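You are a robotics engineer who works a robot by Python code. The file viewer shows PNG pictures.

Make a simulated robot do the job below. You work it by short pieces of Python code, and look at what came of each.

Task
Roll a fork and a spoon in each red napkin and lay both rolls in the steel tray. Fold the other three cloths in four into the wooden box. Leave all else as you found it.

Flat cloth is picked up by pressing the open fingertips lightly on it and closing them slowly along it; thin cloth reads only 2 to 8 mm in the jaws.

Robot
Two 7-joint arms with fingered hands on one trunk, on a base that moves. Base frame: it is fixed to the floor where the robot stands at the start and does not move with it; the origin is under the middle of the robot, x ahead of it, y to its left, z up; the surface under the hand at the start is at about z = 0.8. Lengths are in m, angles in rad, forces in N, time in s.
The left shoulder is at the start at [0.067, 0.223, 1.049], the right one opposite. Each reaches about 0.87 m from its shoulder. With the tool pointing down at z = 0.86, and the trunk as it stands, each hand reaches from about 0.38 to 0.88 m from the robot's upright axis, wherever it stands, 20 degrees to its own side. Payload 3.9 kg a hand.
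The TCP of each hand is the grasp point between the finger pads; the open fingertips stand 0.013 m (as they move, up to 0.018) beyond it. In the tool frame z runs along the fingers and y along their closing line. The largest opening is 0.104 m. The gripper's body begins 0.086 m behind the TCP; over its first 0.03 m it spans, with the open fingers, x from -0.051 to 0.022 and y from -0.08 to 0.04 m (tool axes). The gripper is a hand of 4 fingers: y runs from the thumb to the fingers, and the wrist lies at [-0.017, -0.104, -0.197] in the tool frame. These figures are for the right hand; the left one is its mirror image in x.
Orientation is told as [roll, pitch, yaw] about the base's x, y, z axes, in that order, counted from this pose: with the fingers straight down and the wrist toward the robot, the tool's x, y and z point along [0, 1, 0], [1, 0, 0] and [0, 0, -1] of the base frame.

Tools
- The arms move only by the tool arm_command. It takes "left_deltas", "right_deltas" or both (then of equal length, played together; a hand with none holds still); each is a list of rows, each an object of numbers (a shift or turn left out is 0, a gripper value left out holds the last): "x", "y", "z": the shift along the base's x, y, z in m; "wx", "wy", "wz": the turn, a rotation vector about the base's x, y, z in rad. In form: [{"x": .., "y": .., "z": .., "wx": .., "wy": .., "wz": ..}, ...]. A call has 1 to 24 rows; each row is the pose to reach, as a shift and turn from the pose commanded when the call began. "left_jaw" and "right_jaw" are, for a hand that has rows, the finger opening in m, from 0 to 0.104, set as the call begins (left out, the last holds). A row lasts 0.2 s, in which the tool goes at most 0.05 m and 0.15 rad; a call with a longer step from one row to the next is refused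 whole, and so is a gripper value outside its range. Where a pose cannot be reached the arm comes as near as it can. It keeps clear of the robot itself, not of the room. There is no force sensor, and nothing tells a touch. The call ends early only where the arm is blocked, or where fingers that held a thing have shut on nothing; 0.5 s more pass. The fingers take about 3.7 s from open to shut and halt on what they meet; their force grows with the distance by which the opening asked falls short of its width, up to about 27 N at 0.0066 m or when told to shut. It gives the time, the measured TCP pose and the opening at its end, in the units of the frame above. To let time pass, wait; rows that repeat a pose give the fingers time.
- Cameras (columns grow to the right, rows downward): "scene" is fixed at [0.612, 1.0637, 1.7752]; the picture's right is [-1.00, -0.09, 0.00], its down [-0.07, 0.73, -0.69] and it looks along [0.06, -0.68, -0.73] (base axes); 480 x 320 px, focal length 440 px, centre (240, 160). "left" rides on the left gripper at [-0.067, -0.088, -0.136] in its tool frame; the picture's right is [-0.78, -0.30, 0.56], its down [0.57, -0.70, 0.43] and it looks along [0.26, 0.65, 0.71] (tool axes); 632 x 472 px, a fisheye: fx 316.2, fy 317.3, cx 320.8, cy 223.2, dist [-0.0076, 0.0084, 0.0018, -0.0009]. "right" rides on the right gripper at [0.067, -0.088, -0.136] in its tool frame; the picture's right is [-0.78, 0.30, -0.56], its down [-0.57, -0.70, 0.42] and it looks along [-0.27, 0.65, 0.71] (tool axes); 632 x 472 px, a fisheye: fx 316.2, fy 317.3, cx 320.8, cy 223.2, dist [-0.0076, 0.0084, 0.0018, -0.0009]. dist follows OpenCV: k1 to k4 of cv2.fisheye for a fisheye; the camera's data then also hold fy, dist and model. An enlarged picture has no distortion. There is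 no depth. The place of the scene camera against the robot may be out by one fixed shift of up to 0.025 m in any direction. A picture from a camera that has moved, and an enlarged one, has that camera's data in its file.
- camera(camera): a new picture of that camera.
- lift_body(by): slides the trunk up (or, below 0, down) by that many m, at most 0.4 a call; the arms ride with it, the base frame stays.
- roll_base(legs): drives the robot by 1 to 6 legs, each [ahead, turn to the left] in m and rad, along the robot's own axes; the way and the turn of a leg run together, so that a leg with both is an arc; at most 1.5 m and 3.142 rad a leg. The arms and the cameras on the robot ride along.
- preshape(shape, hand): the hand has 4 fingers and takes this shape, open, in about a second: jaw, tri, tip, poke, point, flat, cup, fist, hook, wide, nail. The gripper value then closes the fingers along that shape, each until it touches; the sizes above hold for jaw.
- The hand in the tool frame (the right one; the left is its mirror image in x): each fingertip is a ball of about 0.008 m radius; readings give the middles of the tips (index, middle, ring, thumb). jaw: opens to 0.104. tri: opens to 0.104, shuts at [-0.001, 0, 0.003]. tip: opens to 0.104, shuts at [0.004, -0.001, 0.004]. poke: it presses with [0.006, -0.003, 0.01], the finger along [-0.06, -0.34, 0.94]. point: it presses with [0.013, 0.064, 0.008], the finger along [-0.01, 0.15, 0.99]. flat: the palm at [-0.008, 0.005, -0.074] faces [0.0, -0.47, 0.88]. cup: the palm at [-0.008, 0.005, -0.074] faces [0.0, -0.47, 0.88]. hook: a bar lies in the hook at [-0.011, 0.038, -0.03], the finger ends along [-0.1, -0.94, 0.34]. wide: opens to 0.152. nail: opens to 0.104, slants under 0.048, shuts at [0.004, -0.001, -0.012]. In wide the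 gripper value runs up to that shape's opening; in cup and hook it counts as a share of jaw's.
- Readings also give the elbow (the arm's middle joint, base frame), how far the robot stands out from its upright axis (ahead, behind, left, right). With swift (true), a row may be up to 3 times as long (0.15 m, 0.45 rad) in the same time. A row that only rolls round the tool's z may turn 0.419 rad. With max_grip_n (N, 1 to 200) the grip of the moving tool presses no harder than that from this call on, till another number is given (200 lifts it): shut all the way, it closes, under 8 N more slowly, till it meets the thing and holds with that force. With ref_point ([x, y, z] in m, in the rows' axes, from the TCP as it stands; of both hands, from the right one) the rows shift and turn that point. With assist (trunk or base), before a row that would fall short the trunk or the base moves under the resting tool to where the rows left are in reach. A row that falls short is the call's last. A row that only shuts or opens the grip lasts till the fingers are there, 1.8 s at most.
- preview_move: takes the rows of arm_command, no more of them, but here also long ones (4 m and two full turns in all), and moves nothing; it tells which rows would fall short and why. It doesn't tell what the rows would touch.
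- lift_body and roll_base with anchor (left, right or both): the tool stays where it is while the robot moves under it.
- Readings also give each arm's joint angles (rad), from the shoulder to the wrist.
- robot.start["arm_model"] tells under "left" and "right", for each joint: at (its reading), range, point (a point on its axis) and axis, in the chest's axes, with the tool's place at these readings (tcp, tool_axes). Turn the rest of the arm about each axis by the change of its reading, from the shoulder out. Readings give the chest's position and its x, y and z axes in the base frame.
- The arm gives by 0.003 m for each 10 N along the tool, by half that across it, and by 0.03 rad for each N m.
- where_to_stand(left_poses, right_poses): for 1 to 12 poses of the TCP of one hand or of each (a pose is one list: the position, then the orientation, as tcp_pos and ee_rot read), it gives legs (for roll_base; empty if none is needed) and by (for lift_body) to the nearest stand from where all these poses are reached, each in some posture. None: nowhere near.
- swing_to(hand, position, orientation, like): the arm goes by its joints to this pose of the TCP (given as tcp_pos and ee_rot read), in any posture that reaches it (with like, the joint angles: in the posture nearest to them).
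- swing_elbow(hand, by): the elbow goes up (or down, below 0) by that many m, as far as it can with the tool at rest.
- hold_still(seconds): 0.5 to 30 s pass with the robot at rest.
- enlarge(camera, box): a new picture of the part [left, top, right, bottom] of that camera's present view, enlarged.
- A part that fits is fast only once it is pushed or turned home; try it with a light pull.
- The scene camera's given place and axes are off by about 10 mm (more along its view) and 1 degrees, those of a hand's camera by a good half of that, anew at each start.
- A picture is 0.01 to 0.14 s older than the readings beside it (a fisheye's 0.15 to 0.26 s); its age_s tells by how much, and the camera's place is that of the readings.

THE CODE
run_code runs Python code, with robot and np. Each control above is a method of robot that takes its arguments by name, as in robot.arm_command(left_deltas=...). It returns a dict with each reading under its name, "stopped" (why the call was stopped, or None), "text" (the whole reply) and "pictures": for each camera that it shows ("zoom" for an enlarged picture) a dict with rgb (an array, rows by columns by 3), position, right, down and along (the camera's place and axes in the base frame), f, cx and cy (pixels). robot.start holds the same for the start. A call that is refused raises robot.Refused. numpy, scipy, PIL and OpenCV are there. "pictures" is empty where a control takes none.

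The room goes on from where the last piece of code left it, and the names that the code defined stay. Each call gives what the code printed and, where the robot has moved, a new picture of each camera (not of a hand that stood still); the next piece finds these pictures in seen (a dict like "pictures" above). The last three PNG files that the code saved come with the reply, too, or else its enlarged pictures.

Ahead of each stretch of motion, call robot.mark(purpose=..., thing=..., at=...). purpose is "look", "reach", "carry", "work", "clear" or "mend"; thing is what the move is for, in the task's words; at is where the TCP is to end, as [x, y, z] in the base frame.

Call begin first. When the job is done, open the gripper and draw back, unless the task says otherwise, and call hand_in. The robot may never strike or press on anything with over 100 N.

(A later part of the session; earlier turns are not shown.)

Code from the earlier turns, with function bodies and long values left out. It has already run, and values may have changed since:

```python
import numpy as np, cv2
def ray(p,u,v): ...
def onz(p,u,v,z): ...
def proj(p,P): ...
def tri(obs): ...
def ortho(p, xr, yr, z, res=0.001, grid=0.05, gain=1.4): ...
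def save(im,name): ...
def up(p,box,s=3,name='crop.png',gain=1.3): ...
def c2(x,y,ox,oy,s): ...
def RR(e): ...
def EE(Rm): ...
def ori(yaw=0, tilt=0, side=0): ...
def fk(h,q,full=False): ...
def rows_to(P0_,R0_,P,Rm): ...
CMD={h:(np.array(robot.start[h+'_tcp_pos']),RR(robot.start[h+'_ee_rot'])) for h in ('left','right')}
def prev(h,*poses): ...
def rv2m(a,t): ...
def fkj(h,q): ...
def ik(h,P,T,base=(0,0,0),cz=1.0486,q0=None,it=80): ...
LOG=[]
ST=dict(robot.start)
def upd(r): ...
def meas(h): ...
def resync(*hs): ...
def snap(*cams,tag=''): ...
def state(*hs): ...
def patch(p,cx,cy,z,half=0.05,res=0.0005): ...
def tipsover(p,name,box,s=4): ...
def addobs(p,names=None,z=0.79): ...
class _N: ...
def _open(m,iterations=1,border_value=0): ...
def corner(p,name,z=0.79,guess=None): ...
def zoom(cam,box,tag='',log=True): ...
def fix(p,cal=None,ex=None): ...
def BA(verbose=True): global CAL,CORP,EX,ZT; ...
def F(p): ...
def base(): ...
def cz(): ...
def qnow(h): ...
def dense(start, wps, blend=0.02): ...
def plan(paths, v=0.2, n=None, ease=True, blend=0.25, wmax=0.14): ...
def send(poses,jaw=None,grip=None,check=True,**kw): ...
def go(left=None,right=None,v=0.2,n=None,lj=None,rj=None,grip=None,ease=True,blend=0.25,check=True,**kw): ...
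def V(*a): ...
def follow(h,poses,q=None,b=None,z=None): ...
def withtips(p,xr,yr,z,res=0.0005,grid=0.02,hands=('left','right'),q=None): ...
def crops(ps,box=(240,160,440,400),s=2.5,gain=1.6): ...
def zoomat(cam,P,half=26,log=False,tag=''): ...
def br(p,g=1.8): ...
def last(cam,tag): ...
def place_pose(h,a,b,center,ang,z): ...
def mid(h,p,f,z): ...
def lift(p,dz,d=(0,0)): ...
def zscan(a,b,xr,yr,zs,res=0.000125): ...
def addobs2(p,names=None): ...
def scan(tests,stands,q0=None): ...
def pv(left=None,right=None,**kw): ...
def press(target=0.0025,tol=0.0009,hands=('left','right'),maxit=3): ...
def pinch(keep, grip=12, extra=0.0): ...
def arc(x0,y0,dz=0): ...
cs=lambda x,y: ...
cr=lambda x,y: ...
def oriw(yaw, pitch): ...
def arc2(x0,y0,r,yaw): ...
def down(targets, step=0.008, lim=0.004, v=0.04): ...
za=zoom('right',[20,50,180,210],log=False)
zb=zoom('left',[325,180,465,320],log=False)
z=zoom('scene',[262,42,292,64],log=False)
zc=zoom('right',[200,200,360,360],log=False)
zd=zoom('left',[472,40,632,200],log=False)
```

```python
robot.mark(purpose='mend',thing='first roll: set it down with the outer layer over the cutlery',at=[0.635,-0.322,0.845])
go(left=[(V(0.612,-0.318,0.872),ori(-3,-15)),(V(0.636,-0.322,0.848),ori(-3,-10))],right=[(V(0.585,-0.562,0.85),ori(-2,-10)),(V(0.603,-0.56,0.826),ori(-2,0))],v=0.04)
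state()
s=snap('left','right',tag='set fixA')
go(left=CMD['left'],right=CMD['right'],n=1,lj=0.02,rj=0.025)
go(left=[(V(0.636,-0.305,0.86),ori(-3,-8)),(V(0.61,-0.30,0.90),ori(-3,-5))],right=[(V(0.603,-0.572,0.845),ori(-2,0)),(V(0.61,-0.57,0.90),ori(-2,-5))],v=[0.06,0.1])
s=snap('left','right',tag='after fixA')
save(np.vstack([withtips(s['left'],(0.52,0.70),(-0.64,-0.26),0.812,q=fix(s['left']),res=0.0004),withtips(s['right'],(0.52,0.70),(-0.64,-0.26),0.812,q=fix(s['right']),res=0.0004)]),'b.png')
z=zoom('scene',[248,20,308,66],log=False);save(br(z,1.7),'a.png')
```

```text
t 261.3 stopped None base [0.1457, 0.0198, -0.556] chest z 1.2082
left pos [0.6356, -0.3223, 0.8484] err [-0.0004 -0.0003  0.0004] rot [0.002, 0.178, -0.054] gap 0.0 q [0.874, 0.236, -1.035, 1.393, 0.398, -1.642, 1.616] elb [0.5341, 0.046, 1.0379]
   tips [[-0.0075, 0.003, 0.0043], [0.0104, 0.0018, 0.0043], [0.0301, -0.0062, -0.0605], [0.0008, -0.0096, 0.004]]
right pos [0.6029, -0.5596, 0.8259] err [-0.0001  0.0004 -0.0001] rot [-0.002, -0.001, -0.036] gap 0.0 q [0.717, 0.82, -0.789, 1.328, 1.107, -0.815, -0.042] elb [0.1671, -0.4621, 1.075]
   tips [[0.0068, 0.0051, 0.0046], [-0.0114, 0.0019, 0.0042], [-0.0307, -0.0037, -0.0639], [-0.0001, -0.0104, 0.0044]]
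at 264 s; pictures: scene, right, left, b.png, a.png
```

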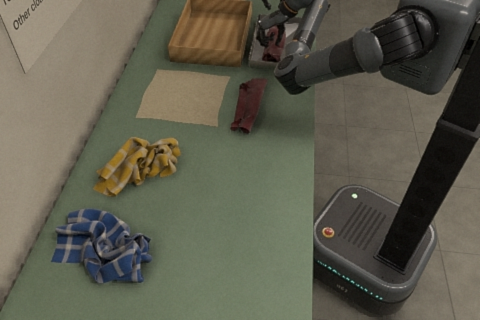

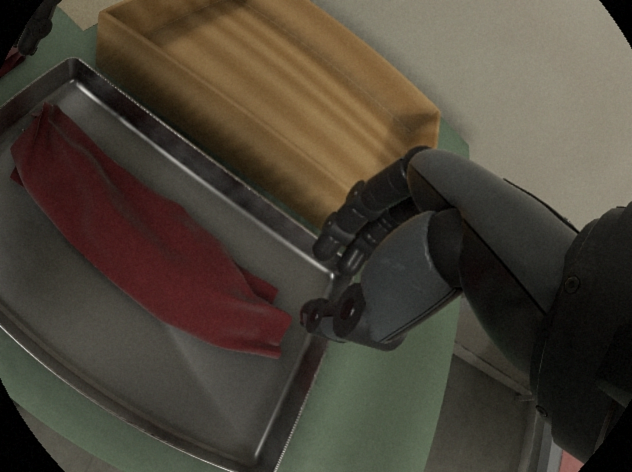

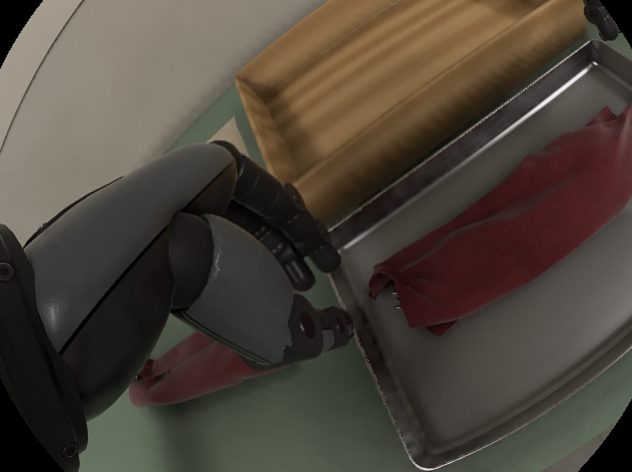

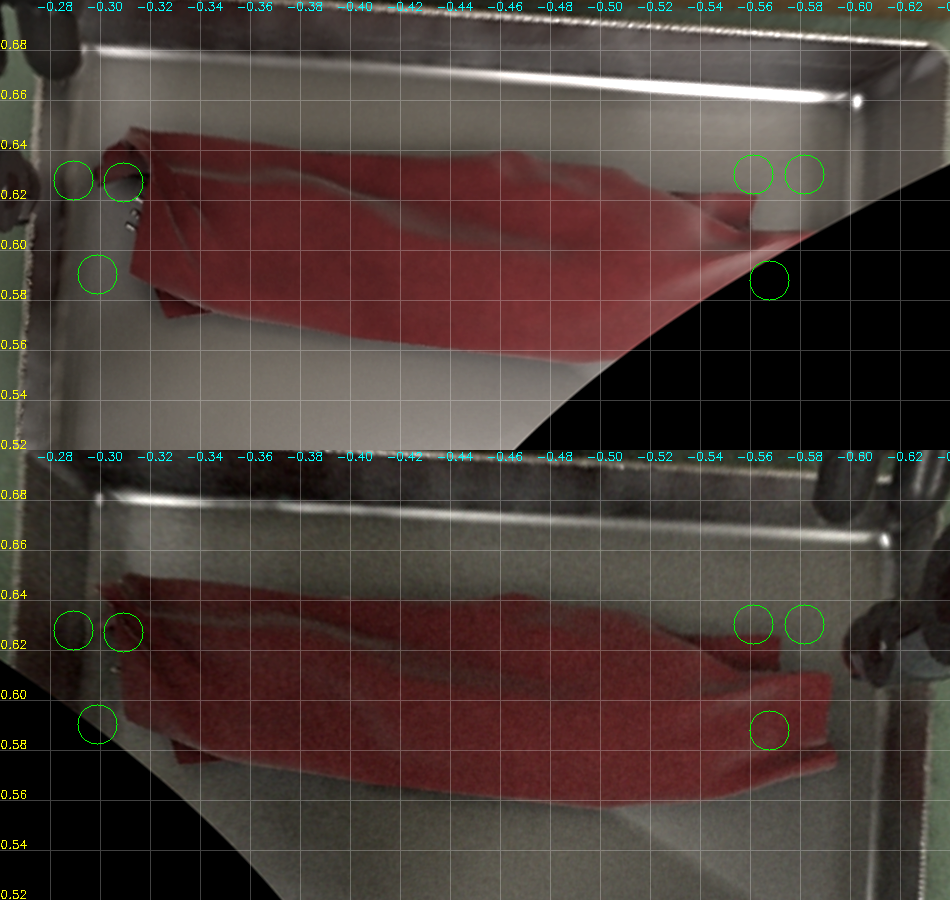

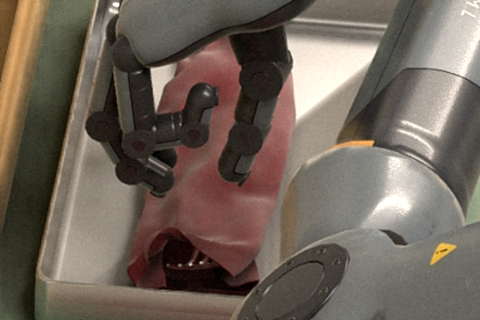

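```python
import inspect
state('left','right')
```

```text
t 264.2 stopped None base [0.1456, 0.0198, -0.556] chest z 1.2082
left pos [0.6098, -0.2997, 0.8999] err [-0.0002  0.0003 -0.0001] rot [-0.002, 0.089, -0.054] gap 0.019 q [0.852, 0.302, -1.04, 1.655, 0.333, -1.822, 1.676] elb [0.543, 0.0649, 1.036]
   tips [[-0.0089, 0.0181, 0.0043], [0.0114, 0.0178, 0.0047], [0.0294, -0.0061, -0.054], [-0.0003, -0.0192, 0.0035]]
right pos [0.6099, -0.5694, 0.8998] err [-0.0001  0.0006 -0.0002] rot [0.0, 0.086, -0.037] gap 0.0268 q [0.869, 0.866, -0.792, 1.326, 1.199, -1.019, -0.023] elb [0.187, -0.474, 1.114]
   tips [[0.0088, 0.0203, 0.0041], [-0.0116, 0.0211, 0.0043], [-0.0305, -0.0071, -0.0536], [0.0008, -0.0218, 0.003]]
at 264 s; pictures: none, as the robot has not moved
```

```python
s=snap(tag='ctx2')
save(up(br(s['scene'],1.3) if False else s['scene']['rgb'],3),'scene.png')
save(np.hstack([s['left']['rgb'],s['right']['rgb']]),'hands.png')
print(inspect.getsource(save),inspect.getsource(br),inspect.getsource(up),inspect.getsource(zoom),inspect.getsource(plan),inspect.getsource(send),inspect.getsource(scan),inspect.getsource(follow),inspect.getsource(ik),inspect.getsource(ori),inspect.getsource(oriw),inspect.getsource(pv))
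```

```text
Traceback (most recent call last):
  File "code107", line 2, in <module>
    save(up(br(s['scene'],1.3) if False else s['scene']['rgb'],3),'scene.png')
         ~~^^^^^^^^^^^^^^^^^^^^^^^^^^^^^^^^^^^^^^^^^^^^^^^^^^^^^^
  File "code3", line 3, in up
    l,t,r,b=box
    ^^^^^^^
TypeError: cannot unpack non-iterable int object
at 264 s; pictures: none, as the robot has not moved
```

```python
save(cv2.resize(s['scene']['rgb'],None,fx=3,fy=3,interpolation=cv2.INTER_CUBIC),'scene.png')
save(np.hstack([s['left']['rgb'],s['right']['rgb']]),'hands.png')
```

```text
at 264 s; pictures: scene.png, hands.png
```

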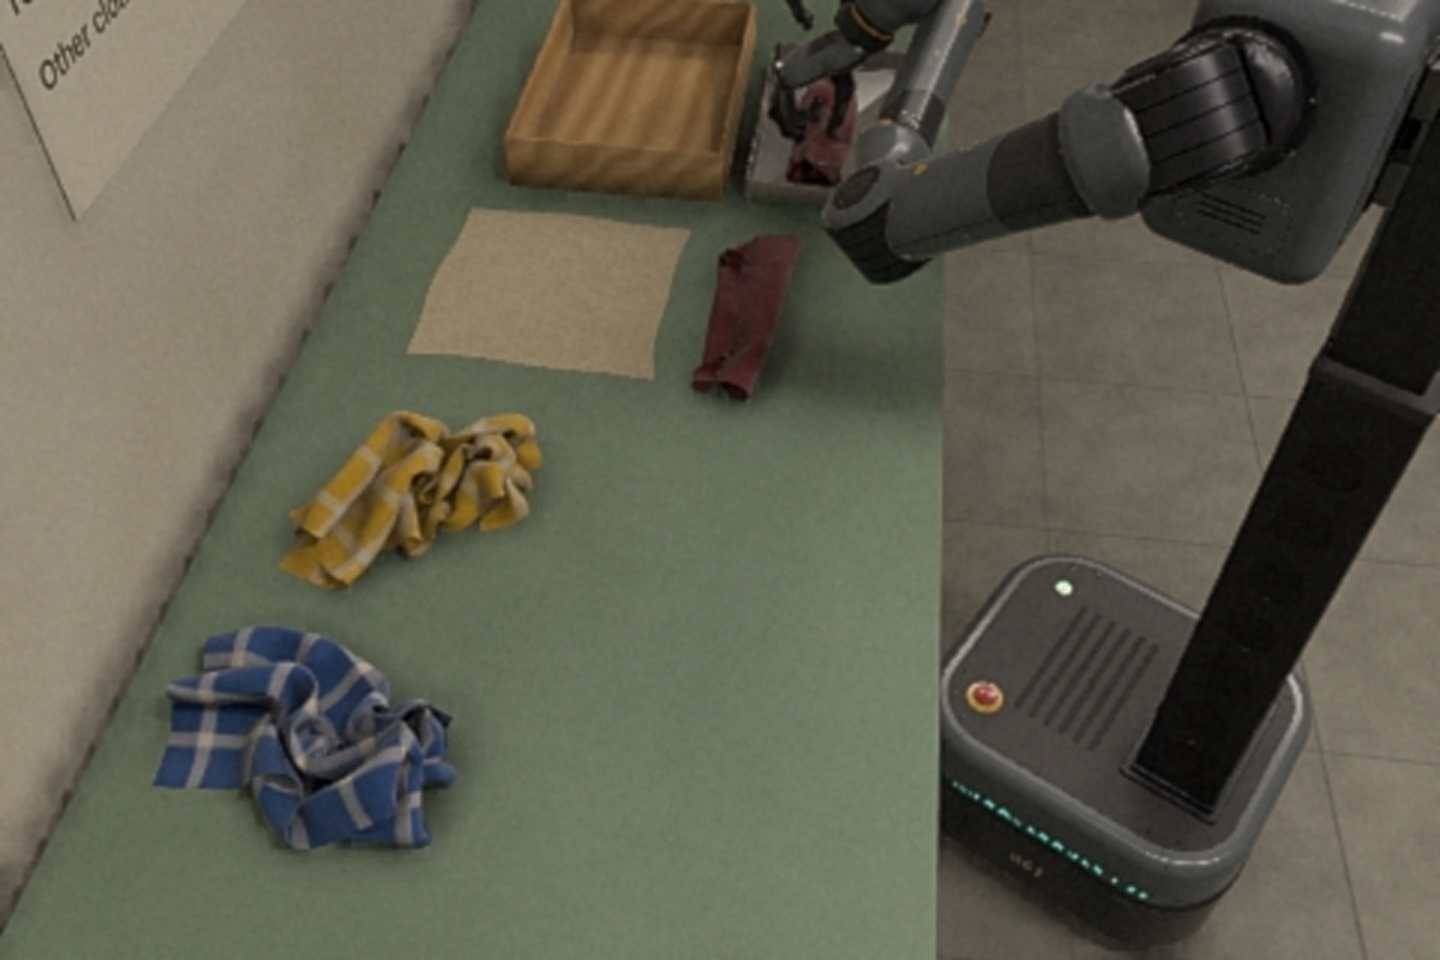

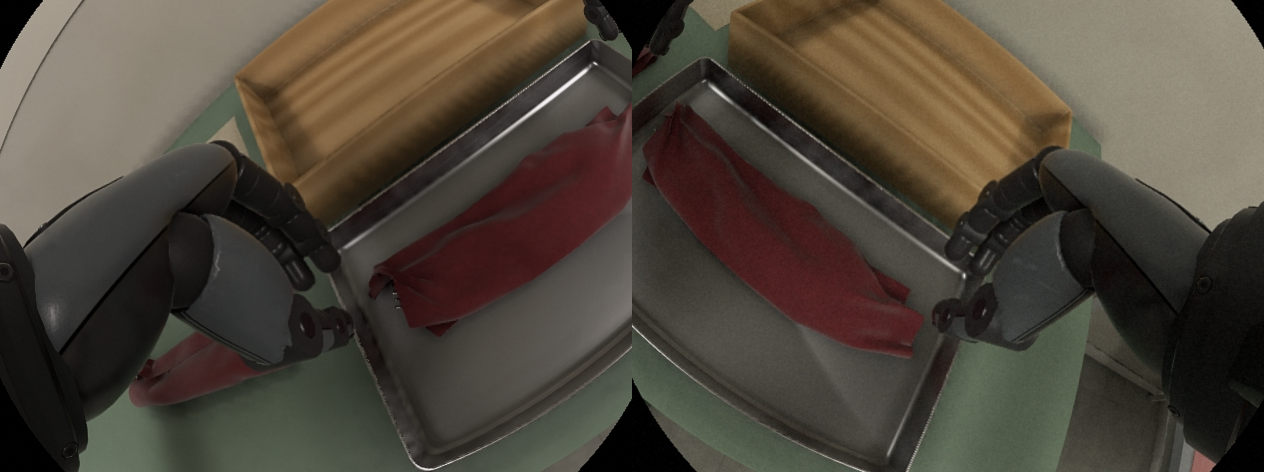

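```python
zl=zoom('left',[350,90,632,360],'A_L'); zr=zoom('right',[0,80,320,380],'A_R')
print(zl['rgb'].shape)
a=ortho(fix(zl),(0.50,0.70),(-0.63,-0.27),0.81,res=0.0004,grid=0.02,gain=2.0)
b=ortho(fix(zr),(0.50,0.70),(-0.63,-0.27),0.81,res=0.0004,grid=0.02,gain=2.2)
save(np.vstack([a,b]),'A.png')
zs=zoomat('scene',V(0.66,-0.07,0.8),half=45,log=True,tag='B')
save(br(zs,1.7),'Bz.png')
save(ortho(fix(zs),(0.56,0.78),(-0.26,0.12),0.805,res=0.0004,grid=0.02,gain=1.8),'B.png')
```

```text
(632, 632, 3)
at 264 s; pictures: A.png, Bz.png, B.png
```

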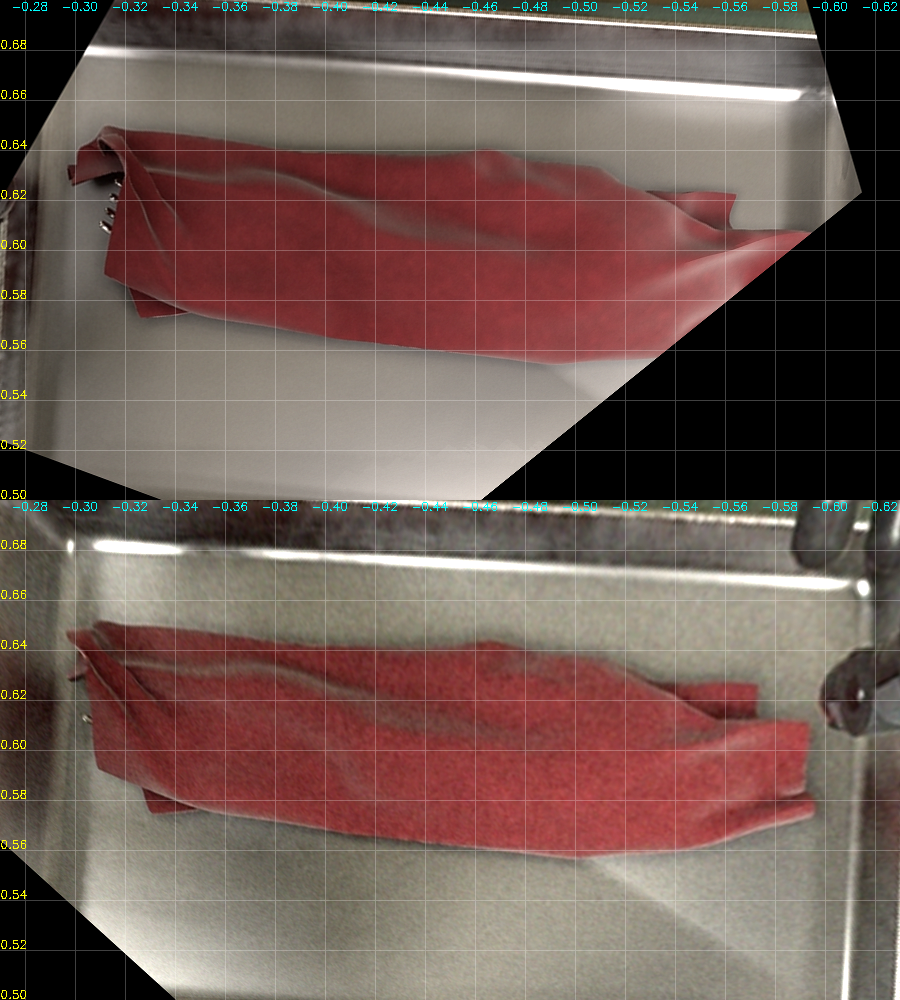

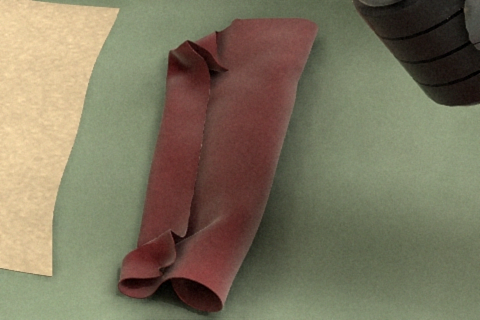

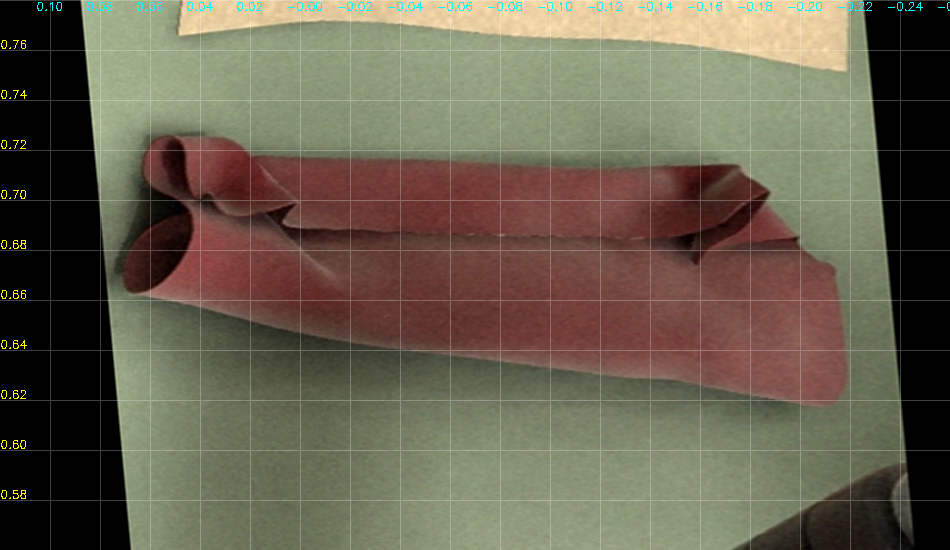

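```python
for p in LOG[-60:]:
    print(p['id'],p['cam'],p['tag'],'Z' if p.get('zoom') else '',np.round(p['tcp'][0],3) if 'tcp' in p else '')
z1=zoom('left',[355,245,465,345],'A_Lend'); z2=zoom('right',[200,255,310,365],'A_Rend'); z3=zoom('right',[0,95,100,195],'A_Lend_fromR')
save(np.hstack([br(z1,2.3),br(z2,2.6)]),'ends.png')
z4=zoomat('scene',V(0.6,-0.38,0.81),half=30); save(br(z4,2.0),'sc.png')
```

```text
99 right down rollA  [0.647 0.27  0.813]
100 left grip rollA  [0.621 0.52  0.901]
101 right grip rollA  [0.65  0.268 0.813]
102 left grip rollA  [0.621 0.52  0.901]
103 right grip rollA  [0.65  0.268 0.813]
104 left lift rollA  [0.621 0.52  0.901]
105 right lift rollA  [0.652 0.265 0.886]
106 left over tray  [0.689 0.06  0.89 ]
107 right over tray  [ 0.607 -0.458  0.905]
108 left lay rollA  [0.69  0.059 0.89 ]
109 right lay rollA  [ 0.645 -0.437  0.827]
110 right rolled A  [ 0.624 -0.437  0.825]
111 right after A  [ 0.62 -0.42  0.9 ]
112 right A2  [ 0.651 -0.359  0.915]
113 left pre flapB  [0.726 0.046 0.837]
114 right pre flapB  [ 0.711 -0.205  0.835]
115 left closed flapB  [0.716 0.045 0.811]
116 right closed flapB  [ 0.707 -0.205  0.813]
117 left re flapB  [0.716 0.046 0.817]
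118 left closed flapB2  [0.718 0.043 0.811]
119 right closed flapB2  [ 0.706 -0.205  0.813]
120 left apex flapB  [0.712 0.049 0.843]
121 right apex flapB  [ 0.7   -0.207  0.844]
122 left mid flapB  [0.645 0.051 0.836]
123 right mid flapB  [ 0.631 -0.202  0.837]
124 scene mid flapB  
125 left after flapB  [0.6   0.08  0.865]
126 right after flapB  [ 0.584 -0.204  0.865]
127 left pre nearB  [0.529 0.062 0.836]
128 right pre nearB  [ 0.495 -0.147  0.835]
129 left closed nearB  [0.53  0.042 0.811]
130 right closed nearB  [ 0.5   -0.128  0.813]
131 left apex nearB  [0.644 0.022 0.899]
132 right apex nearB  [ 0.628 -0.155  0.915]
133 left over nearB  [0.715 0.017 0.826]
134 right over nearB  [ 0.71  -0.161  0.826]
135 left released B  [0.711 0.018 0.85 ]
136 right released B  [ 0.703 -0.159  0.856]
137 left B wrapped  [0.679 0.019 0.9  ]
138 right B wrapped  [ 0.659 -0.199  0.91 ]
139 left pre fixA  [ 0.634 -0.322  0.875]
140 right pre fixA  [ 0.627 -0.572  0.875]
141 left grip fixA  [ 0.629 -0.319  0.816]
142 right grip fixA  [ 0.628 -0.568  0.831]
143 left re fixA  [ 0.63  -0.321  0.815]
144 right re fixA  [ 0.615 -0.564  0.843]
145 left lift fixA  [ 0.622 -0.319  0.842]
146 right lift fixA  [ 0.608 -0.562  0.843]
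147 left hang fixA  [ 0.585 -0.316  0.885]
148 right hang fixA  [ 0.574 -0.563  0.885]
149 left set fixA  [ 0.636 -0.322  0.848]
150 right set fixA  [ 0.603 -0.56   0.826]
151 left after fixA  [ 0.61 -0.3   0.9 ]
152 right after fixA  [ 0.61  -0.569  0.9  ]
153 left ctx2  [ 0.61 -0.3   0.9 ]
154 right ctx2  [ 0.61  -0.569  0.9  ]
155 scene ctx2  
156 left A_L Z [ 0.61 -0.3   0.9 ]
157 right A_R Z [ 0.61  -0.569  0.9  ]
158 scene B Z
at 264 s; pictures: ends.png, sc.png
```

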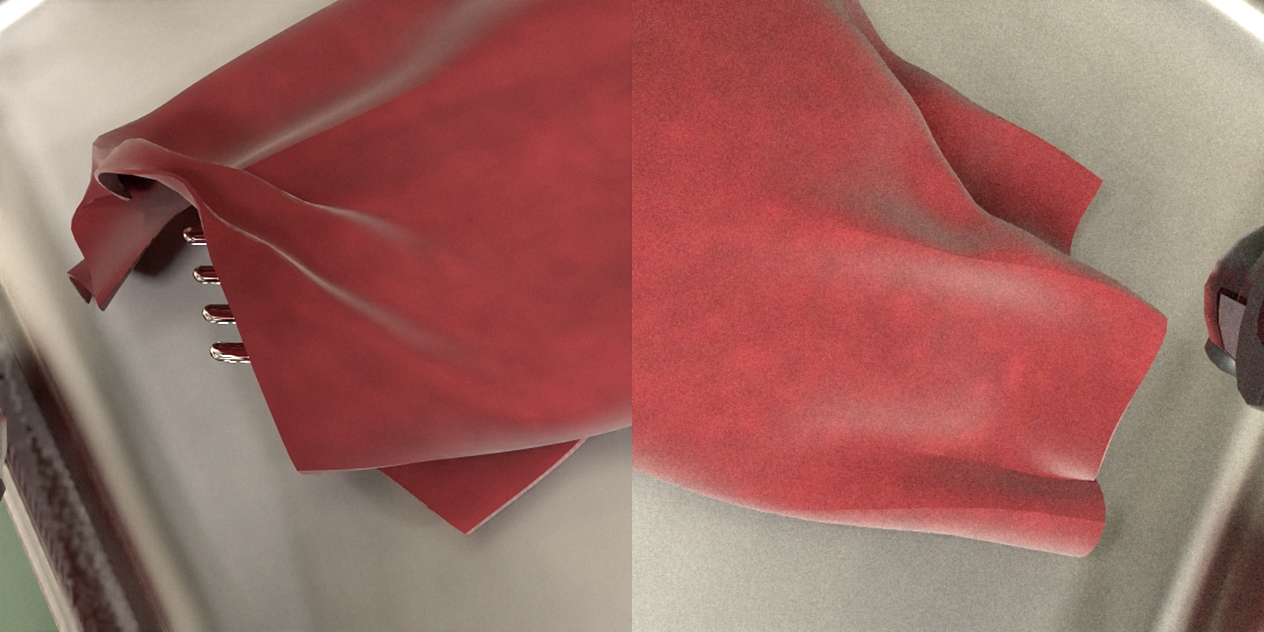

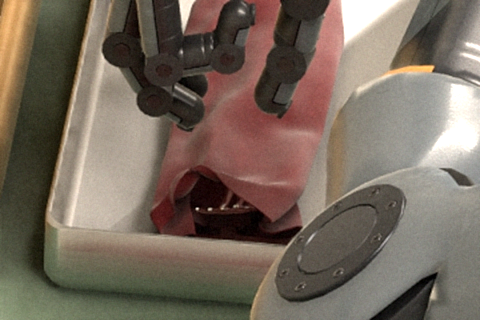

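```python
def sheet(ids,box=None,g=2.0,cols=2,s=1.0):
    ims=[]
    for i in ids:
        p=LOG[i];im=br(p,g)
        if box and not p.get('zoom') and p['cam']!='scene':
            l,t,r,b=box if p['cam']=='right' else (632-box[2],box[1],632-box[0],box[3]); im=im[t:b,l:r]
        im=cv2.resize(np.ascontiguousarray(im),(int(632*s),int(472*s)),interpolation=cv2.INTER_CUBIC)
        cv2.putText(im,'%d %s'%(i,p['tag']),(5,18),0,0.6,(255,255,0),2);ims.append(im)
    while len(ims)%cols: ims.append(np.zeros_like(ims[0]))
    return np.vstack([np.hstack(ims[k:k+cols]) for k in range(0,len(ims),cols)])
save(sheet([99,103,105,104]),'h1.png'); save(sheet([107,109,110,112]),'h2.png'); save(sheet([137,138,139,140]),'h3.png')
```

```text
at 264 s; pictures: h1.png, h2.png, h3.png
```

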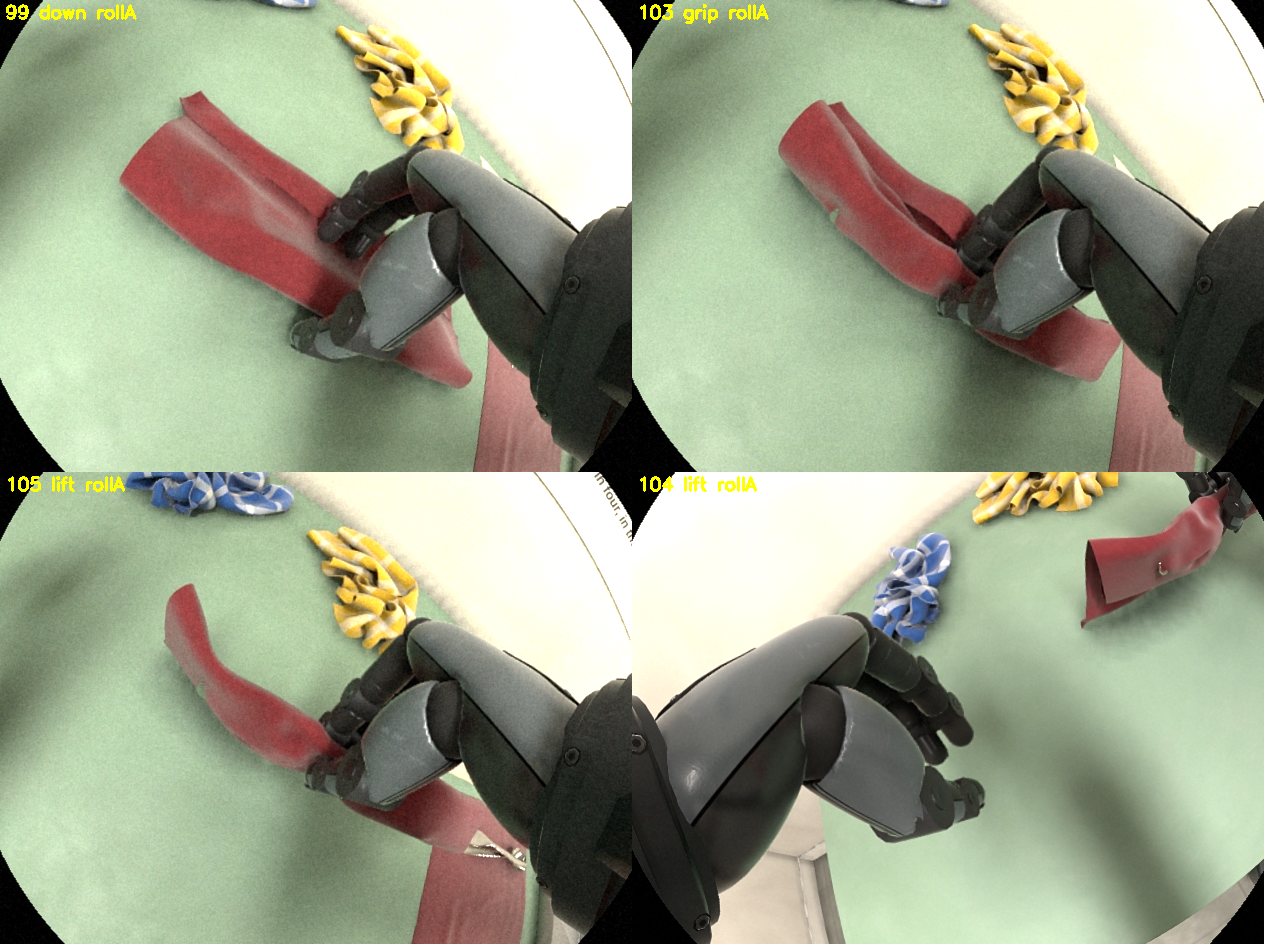

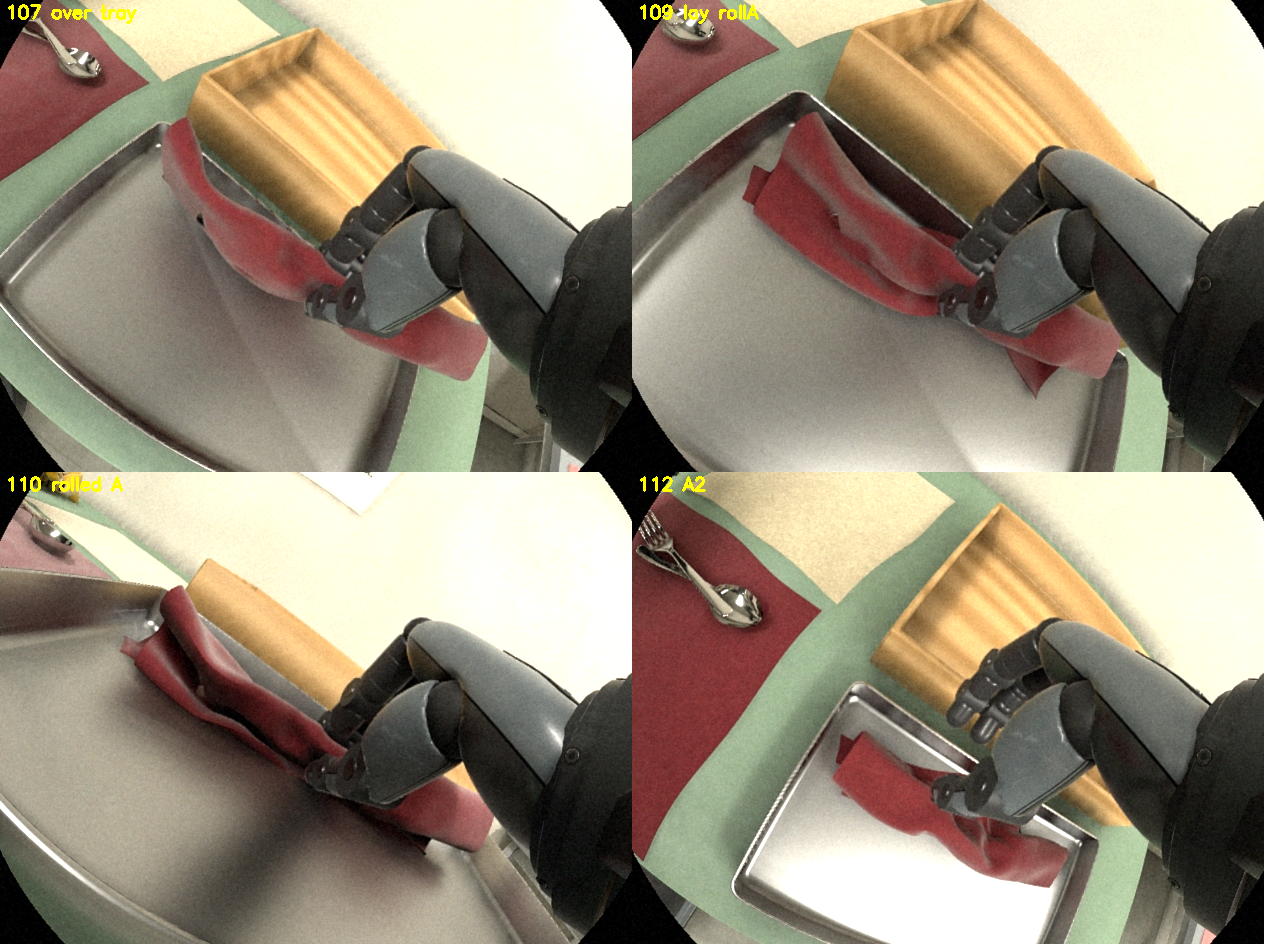

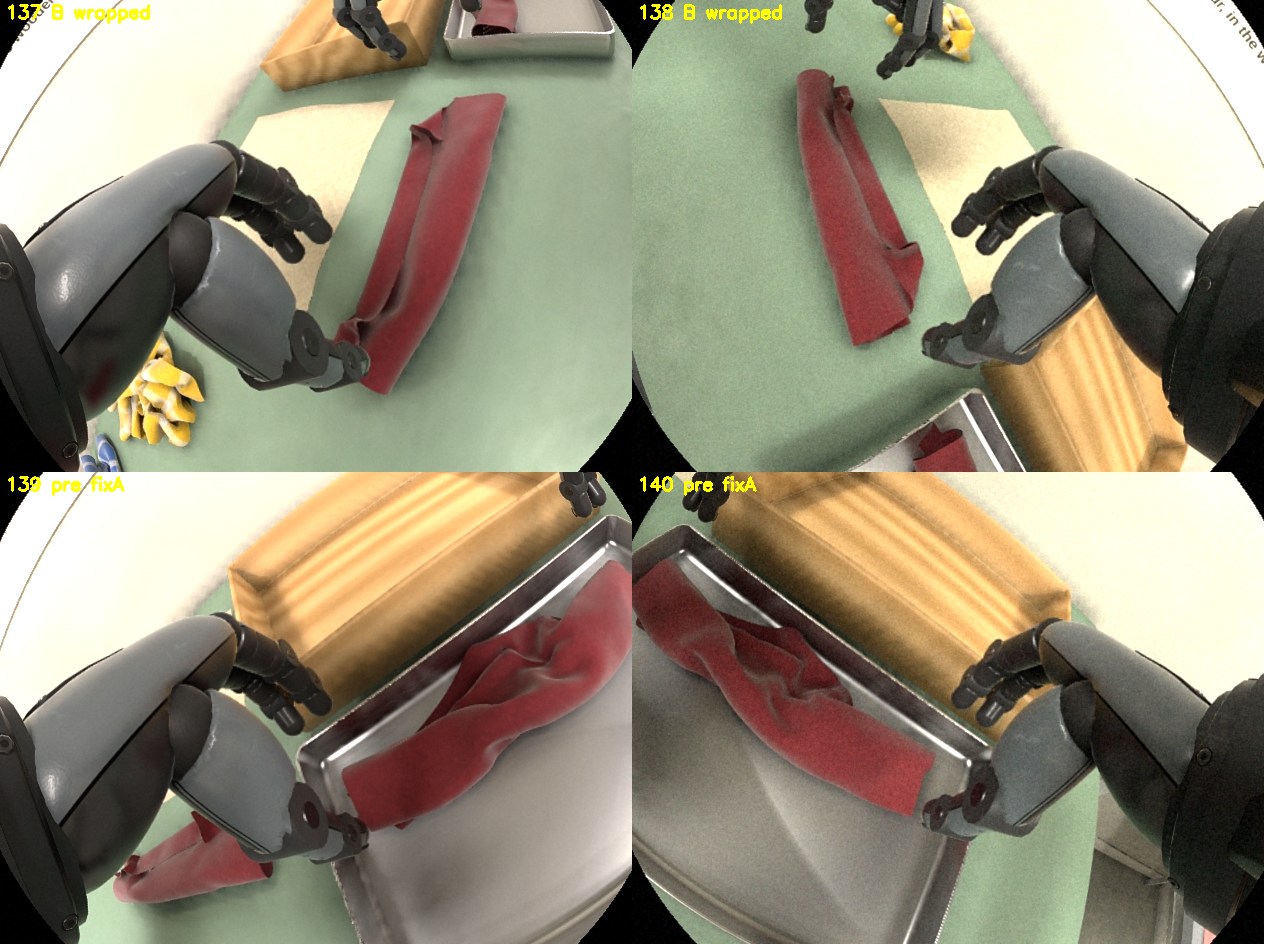

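```python
from scipy.ndimage import gaussian_filter, uniform_filter
def samp(p,X,Y,z):
    uv=proj(p,np.stack([X,Y,np.broadcast_to(z,X.shape)],-1)).astype(np.float32)
    im=cv2.remap(np.ascontiguousarray(p['rgb']).astype(np.float32),uv[...,0],uv[...,1],cv2.INTER_LINEAR,borderValue=(-1,-1,-1))
    return im
def hmap(p1,p2,xr,yr,zs,res=0.0005,s1=1.0,s2=5,win=9):
    xs=np.arange(xr[1],xr[0],-res); ys=np.arange(yr[1],yr[0],-res); X,Y=np.meshgrid(xs,ys,indexing='ij')
    C=[]
    for z in zs:
        f=[];ok=np.ones(X.shape,bool)
        for p in(p1,p2):
            im=samp(p,X,Y,z);ok&=im[...,0]>=0;g=np.log(np.clip(im.sum(-1),3,None))
            d=cv2.GaussianBlur(g,(0,0),s1)-cv2.GaussianBlur(g,(0,0),s2); d=d/np.sqrt(cv2.GaussianBlur(d*d,(0,0),4)+1e-5); f.append(d)
        c=cv2.GaussianBlur(f[0]*f[1]*ok,(0,0),win)/np.sqrt(cv2.GaussianBlur(f[0]**2,(0,0),win)*cv2.GaussianBlur(f[1]**2,(0,0),win)+1e-9);C.append(c)
    C=np.array(C);k=C.argmax(0);return xs,ys,np.array(zs)[k],C.max(0)
def showh(xs,ys,H,Q,z0,z1,qmin=0.25,grid=0.02):
    im=cv2.applyColorMap(np.clip((H-z0)/(z1-z0)*255,0,255).astype(np.uint8),cv2.COLORMAP_JET)[...,::-1].copy(); im[Q<qmin]=60
    res=xs[0]-xs[1]
    for x in np.arange(np.ceil(xs[-1]/grid)*grid,xs[0],grid):
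        r=int((xs[0]-x)/res);cv2.line(im,(0,r),(im.shape[1],r),(200,200,200),1);cv2.putText(im,'%.2f'%x,(0,r-2),0,0.38,(255,255,255),1)
    for y in np.arange(np.ceil(ys[-1]/grid)*grid,ys[0],grid):
        c=int((ys[0]-y)/res);cv2.line(im,(c,0),(c,im.shape[0]),(200,200,200),1);cv2.putText(im,'%.2f'%y,(c-16,10),0,0.33,(255,255,255),1)
    return im
pl=zoomat('left',V(0.6,-0.43,0.81),half=95,log=True,tag='A mid'); pr=zoomat('right',V(0.6,-0.43,0.81),half=95,log=True,tag='A mid')
best=[]
for dx in np.arange(-0.006,0.0061,0.001):
    q=fix(pr,ex=np.array([dx,0,0,0,0,0]))
    xs,ys,H,Q=hmap(fix(pl),q,(0.57,0.63),(-0.49,-0.37),np.arange(0.80,0.835,0.001),s1=1.5,s2=7)
    best.append((Q.mean(),dx))
print(np.round(best,3)); dx=max(best)[1]
xs,ys,H,Q=hmap(fix(pl),fix(pr,ex=np.array([dx,0,0,0,0,0])),(0.53,0.67),(-0.56,-0.32),np.arange(0.795,0.84,0.001),res=0.0003,s1=2.5,s2=11,win=11)
save(np.vstack([showh(xs,ys,H,Q,0.80,0.835),ortho(fix(pl),(0.53,0.67),(-0.56,-0.32),0.815,res=0.0003,grid=0.02,gain=2.2)[:len(xs),:len(ys)]]),'hm.png')
```

```text
[[ 0.37  -0.006]
 [ 0.43  -0.005]
 [ 0.523 -0.004]
 [ 0.584 -0.003]
 [ 0.521 -0.002]
 [ 0.377 -0.001]
 [ 0.265  0.   ]
 [ 0.198  0.001]
 [ 0.199  0.002]
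 [ 0.236  0.003]
 [ 0.277  0.004]
 [ 0.301  0.005]
 [ 0.304  0.006]]
at 264 s; pictures: hm.png
```

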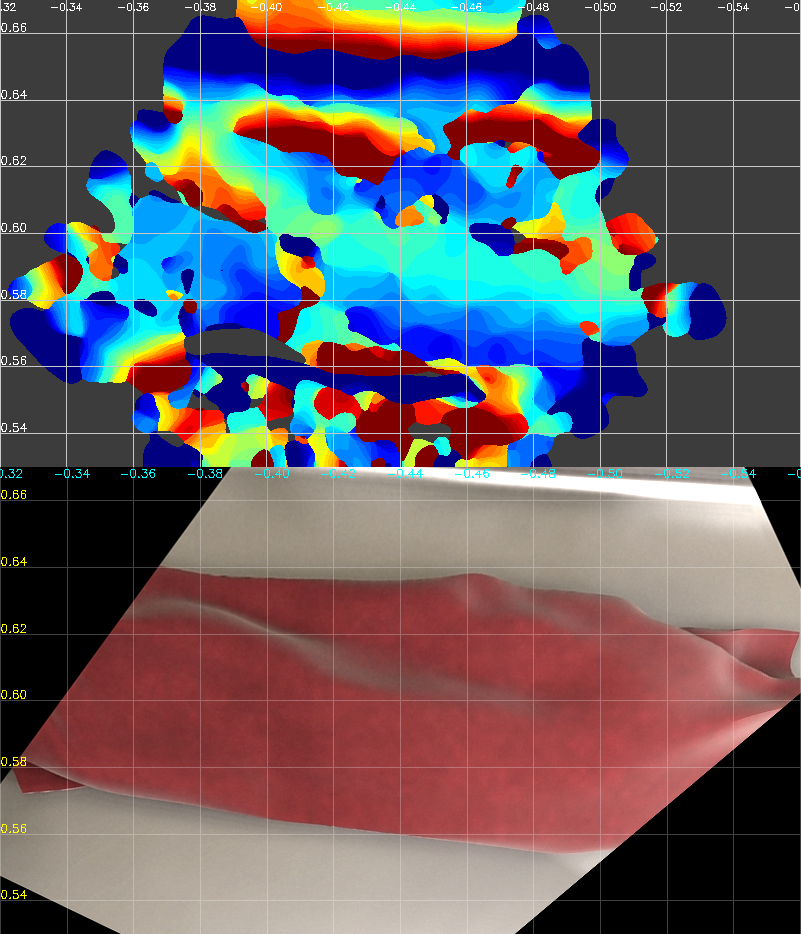

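```python
gA=(V(0.600,-0.428,0.8145),ori(-12,0))
Lw=(V(0.66,-0.14,0.93),ori(-5,0))
follow('right',[lift(gA,0.04),gA,lift(gA,0.1)]); follow('left',[Lw])
robot.mark(purpose='mend',thing='loose red napkin roll in the steel tray',at=[0.600,-0.428,0.8145])
upd(robot.preshape(shape='jaw',hand='right'))
go(left=[(V(0.635,-0.21,0.925),ori(-4,-2)),Lw],right=[(V(0.603,-0.46,0.885),ori(-9,-1)),lift(gA,0.025)],v=0.18,rj=0.056)
s=snap('right','left',tag='pre regrip A'); state('right')
save(withtips(s['right'],(0.52,0.70),(-0.58,-0.29),0.812,res=0.0004,hands=('right',),q=fix(s['right'])),'w.png')
```

```text
right [ 0.6   -0.428  0.854] e0.000 m0.74 [ 0.65  0.86 -0.92  1.77  0.64 -0.97  0.68] elb [ 0.15 -0.46  1.07]
right [ 0.6   -0.428  0.814] e0.000 m0.83 [ 0.62  0.81 -0.95  1.68  0.58 -0.89  0.69] elb [ 0.15 -0.45  1.05]
right [ 0.6   -0.428  0.914] e0.000 m0.64 [ 0.75  0.96 -0.92  1.87  0.76 -1.04  0.72] elb [ 0.15 -0.48  1.1 ]
left [ 0.66 -0.14  0.93] e0.000 m0.29 [ 0.85  0.99 -1.16  2.22  0.52 -1.68  1.81] elb [0.6  0.23 1.12]
t 267.0 stopped None base [0.1457, 0.0198, -0.556] chest z 1.208
right pos [0.6007, -0.4275, 0.8396] err [0.0007 0.0005 0.0001] rot [-0.005, 0.003, -0.209] gap 0.0556 q [0.606, 0.803, -0.883, 1.74, 0.593, -0.979, 0.654] elb [0.1458, -0.451, 1.049]
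   tips [[0.01, 0.0348, 0.0038], [-0.0114, 0.0361, 0.0038], [-0.0332, 0.0362, 0.0004], [-0.0003, -0.0364, 0.0016]]
at 267 s; pictures: scene, right, left, w.png
```

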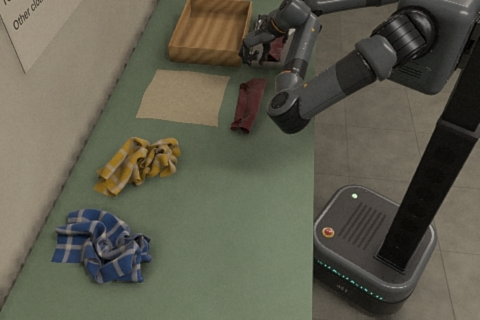

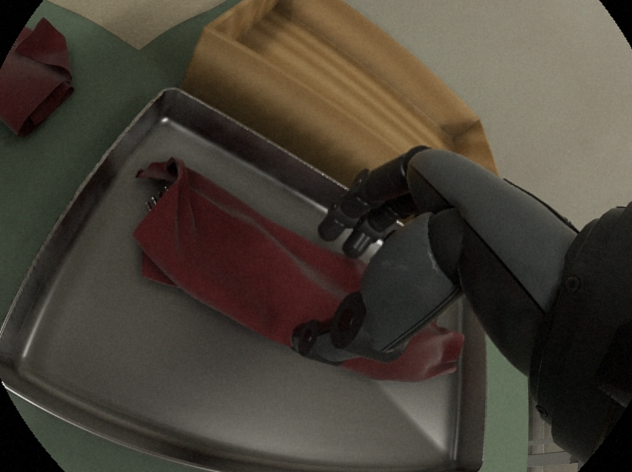

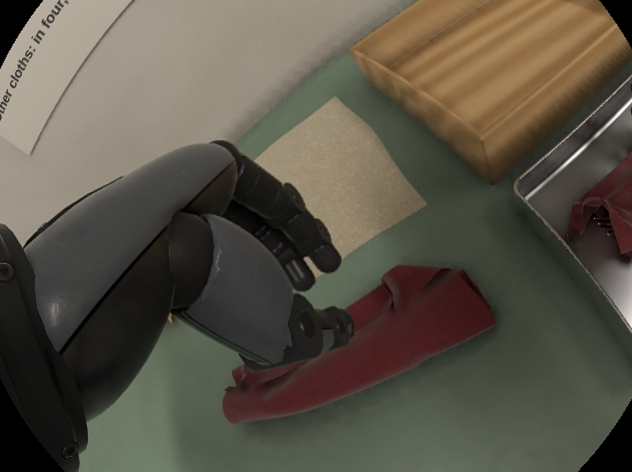

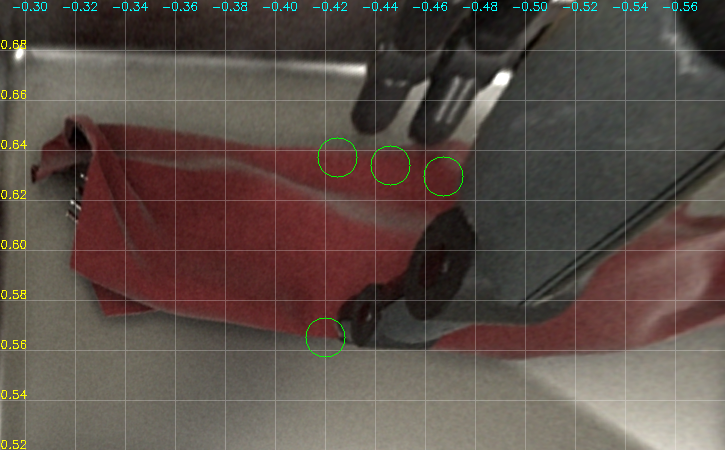

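```python
gA=(V(0.602,-0.428,0.8145),ori(-12,0))
down({'right':gA},step=0.013,lim=0.004,v=0.06); state('right')
go(right=CMD['right'],n=1,rj=0,grip=8); 
for k in range(2):
    if ST['right_finger_gap']>0.02: go(right=CMD['right'],n=1,rj=0,grip=8)
state('right'); s=snap('right',tag='regrip A')
```

```text
t 268.5 stopped None base [0.1457, 0.0198, -0.556] chest z 1.2081
right pos [0.6025, -0.4279, 0.8161] err [0.0005 0.0001 0.0016] rot [-0.005, 0.0, -0.208] gap 0.0556 q [0.59, 0.77, -0.904, 1.681, 0.56, -0.929, 0.648] elb [0.149, -0.444, 1.0411]
   tips [[0.01, 0.0348, 0.0038], [-0.0114, 0.0345, 0.0045], [-0.0332, 0.0362, 0.0004], [-0.0003, -0.0364, 0.0016]]
t 271.6 stopped None base [0.1457, 0.0198, -0.556] chest z 1.208
right pos [0.6022, -0.4271, 0.8169] err [0.0002 0.0009 0.0024] rot [-0.007, 0.0, -0.208] gap 0.0 q [0.59, 0.77, -0.904, 1.681, 0.56, -0.93, 0.649] elb [0.149, -0.444, 1.0411]
   tips [[0.007, 0.0073, 0.0052], [-0.0112, 0.005, 0.0042], [-0.029, 0.0008, 0.0007], [-0.0009, -0.0176, 0.0044]]
at 272 s; pictures: scene, right
```

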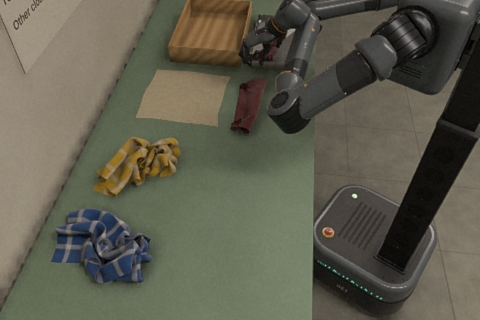

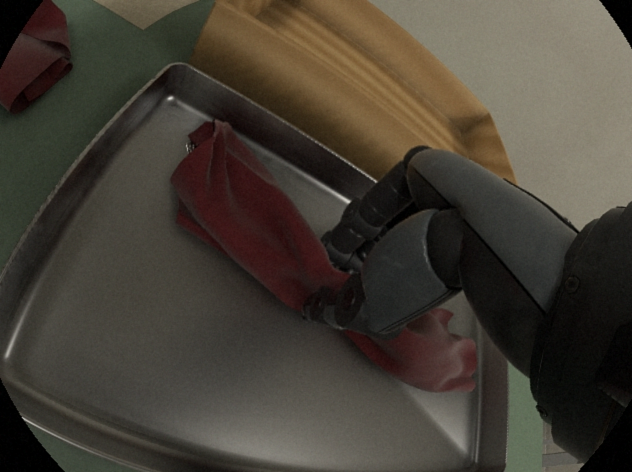

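```python
robot.mark(purpose='mend',thing='loose red napkin roll, back to the table',at=[0.602,-0.42,0.91])
go(right=[lift(gA,0.03),(V(0.602,-0.42,0.91),ori(-6,0))],v=[0.05,0.12],grip=10)
state('right'); s=snap('right','left',tag='lift A2')
z1=zoom('right',[130,60,390,320]); z2=zoomat('scene',V(0.6,-0.38,0.88),half=40); z3=zoom('left',[452,60,632,240])
save(np.hstack([br(z1,2.3),br(z3,2.3)]),'z.png'); save(br(z2,2),'z2.png')
```

```text
t 273.6 stopped None base [0.1457, 0.0198, -0.556] chest z 1.2075
right pos [0.6018, -0.4195, 0.9103] err [-0.0002  0.0005  0.0003] rot [-0.005, 0.0, -0.105] gap 0.0 q [0.689, 0.888, -0.827, 1.862, 0.777, -1.066, 0.552] elb [0.1489, -0.4689, 1.0799]
   tips [[0.0068, 0.0048, 0.0045], [-0.0109, 0.0046, 0.0045], [-0.029, 0.0008, 0.0007], [-0.0001, -0.0132, 0.003]]
at 274 s; pictures: scene, right, z.png, z2.png
```

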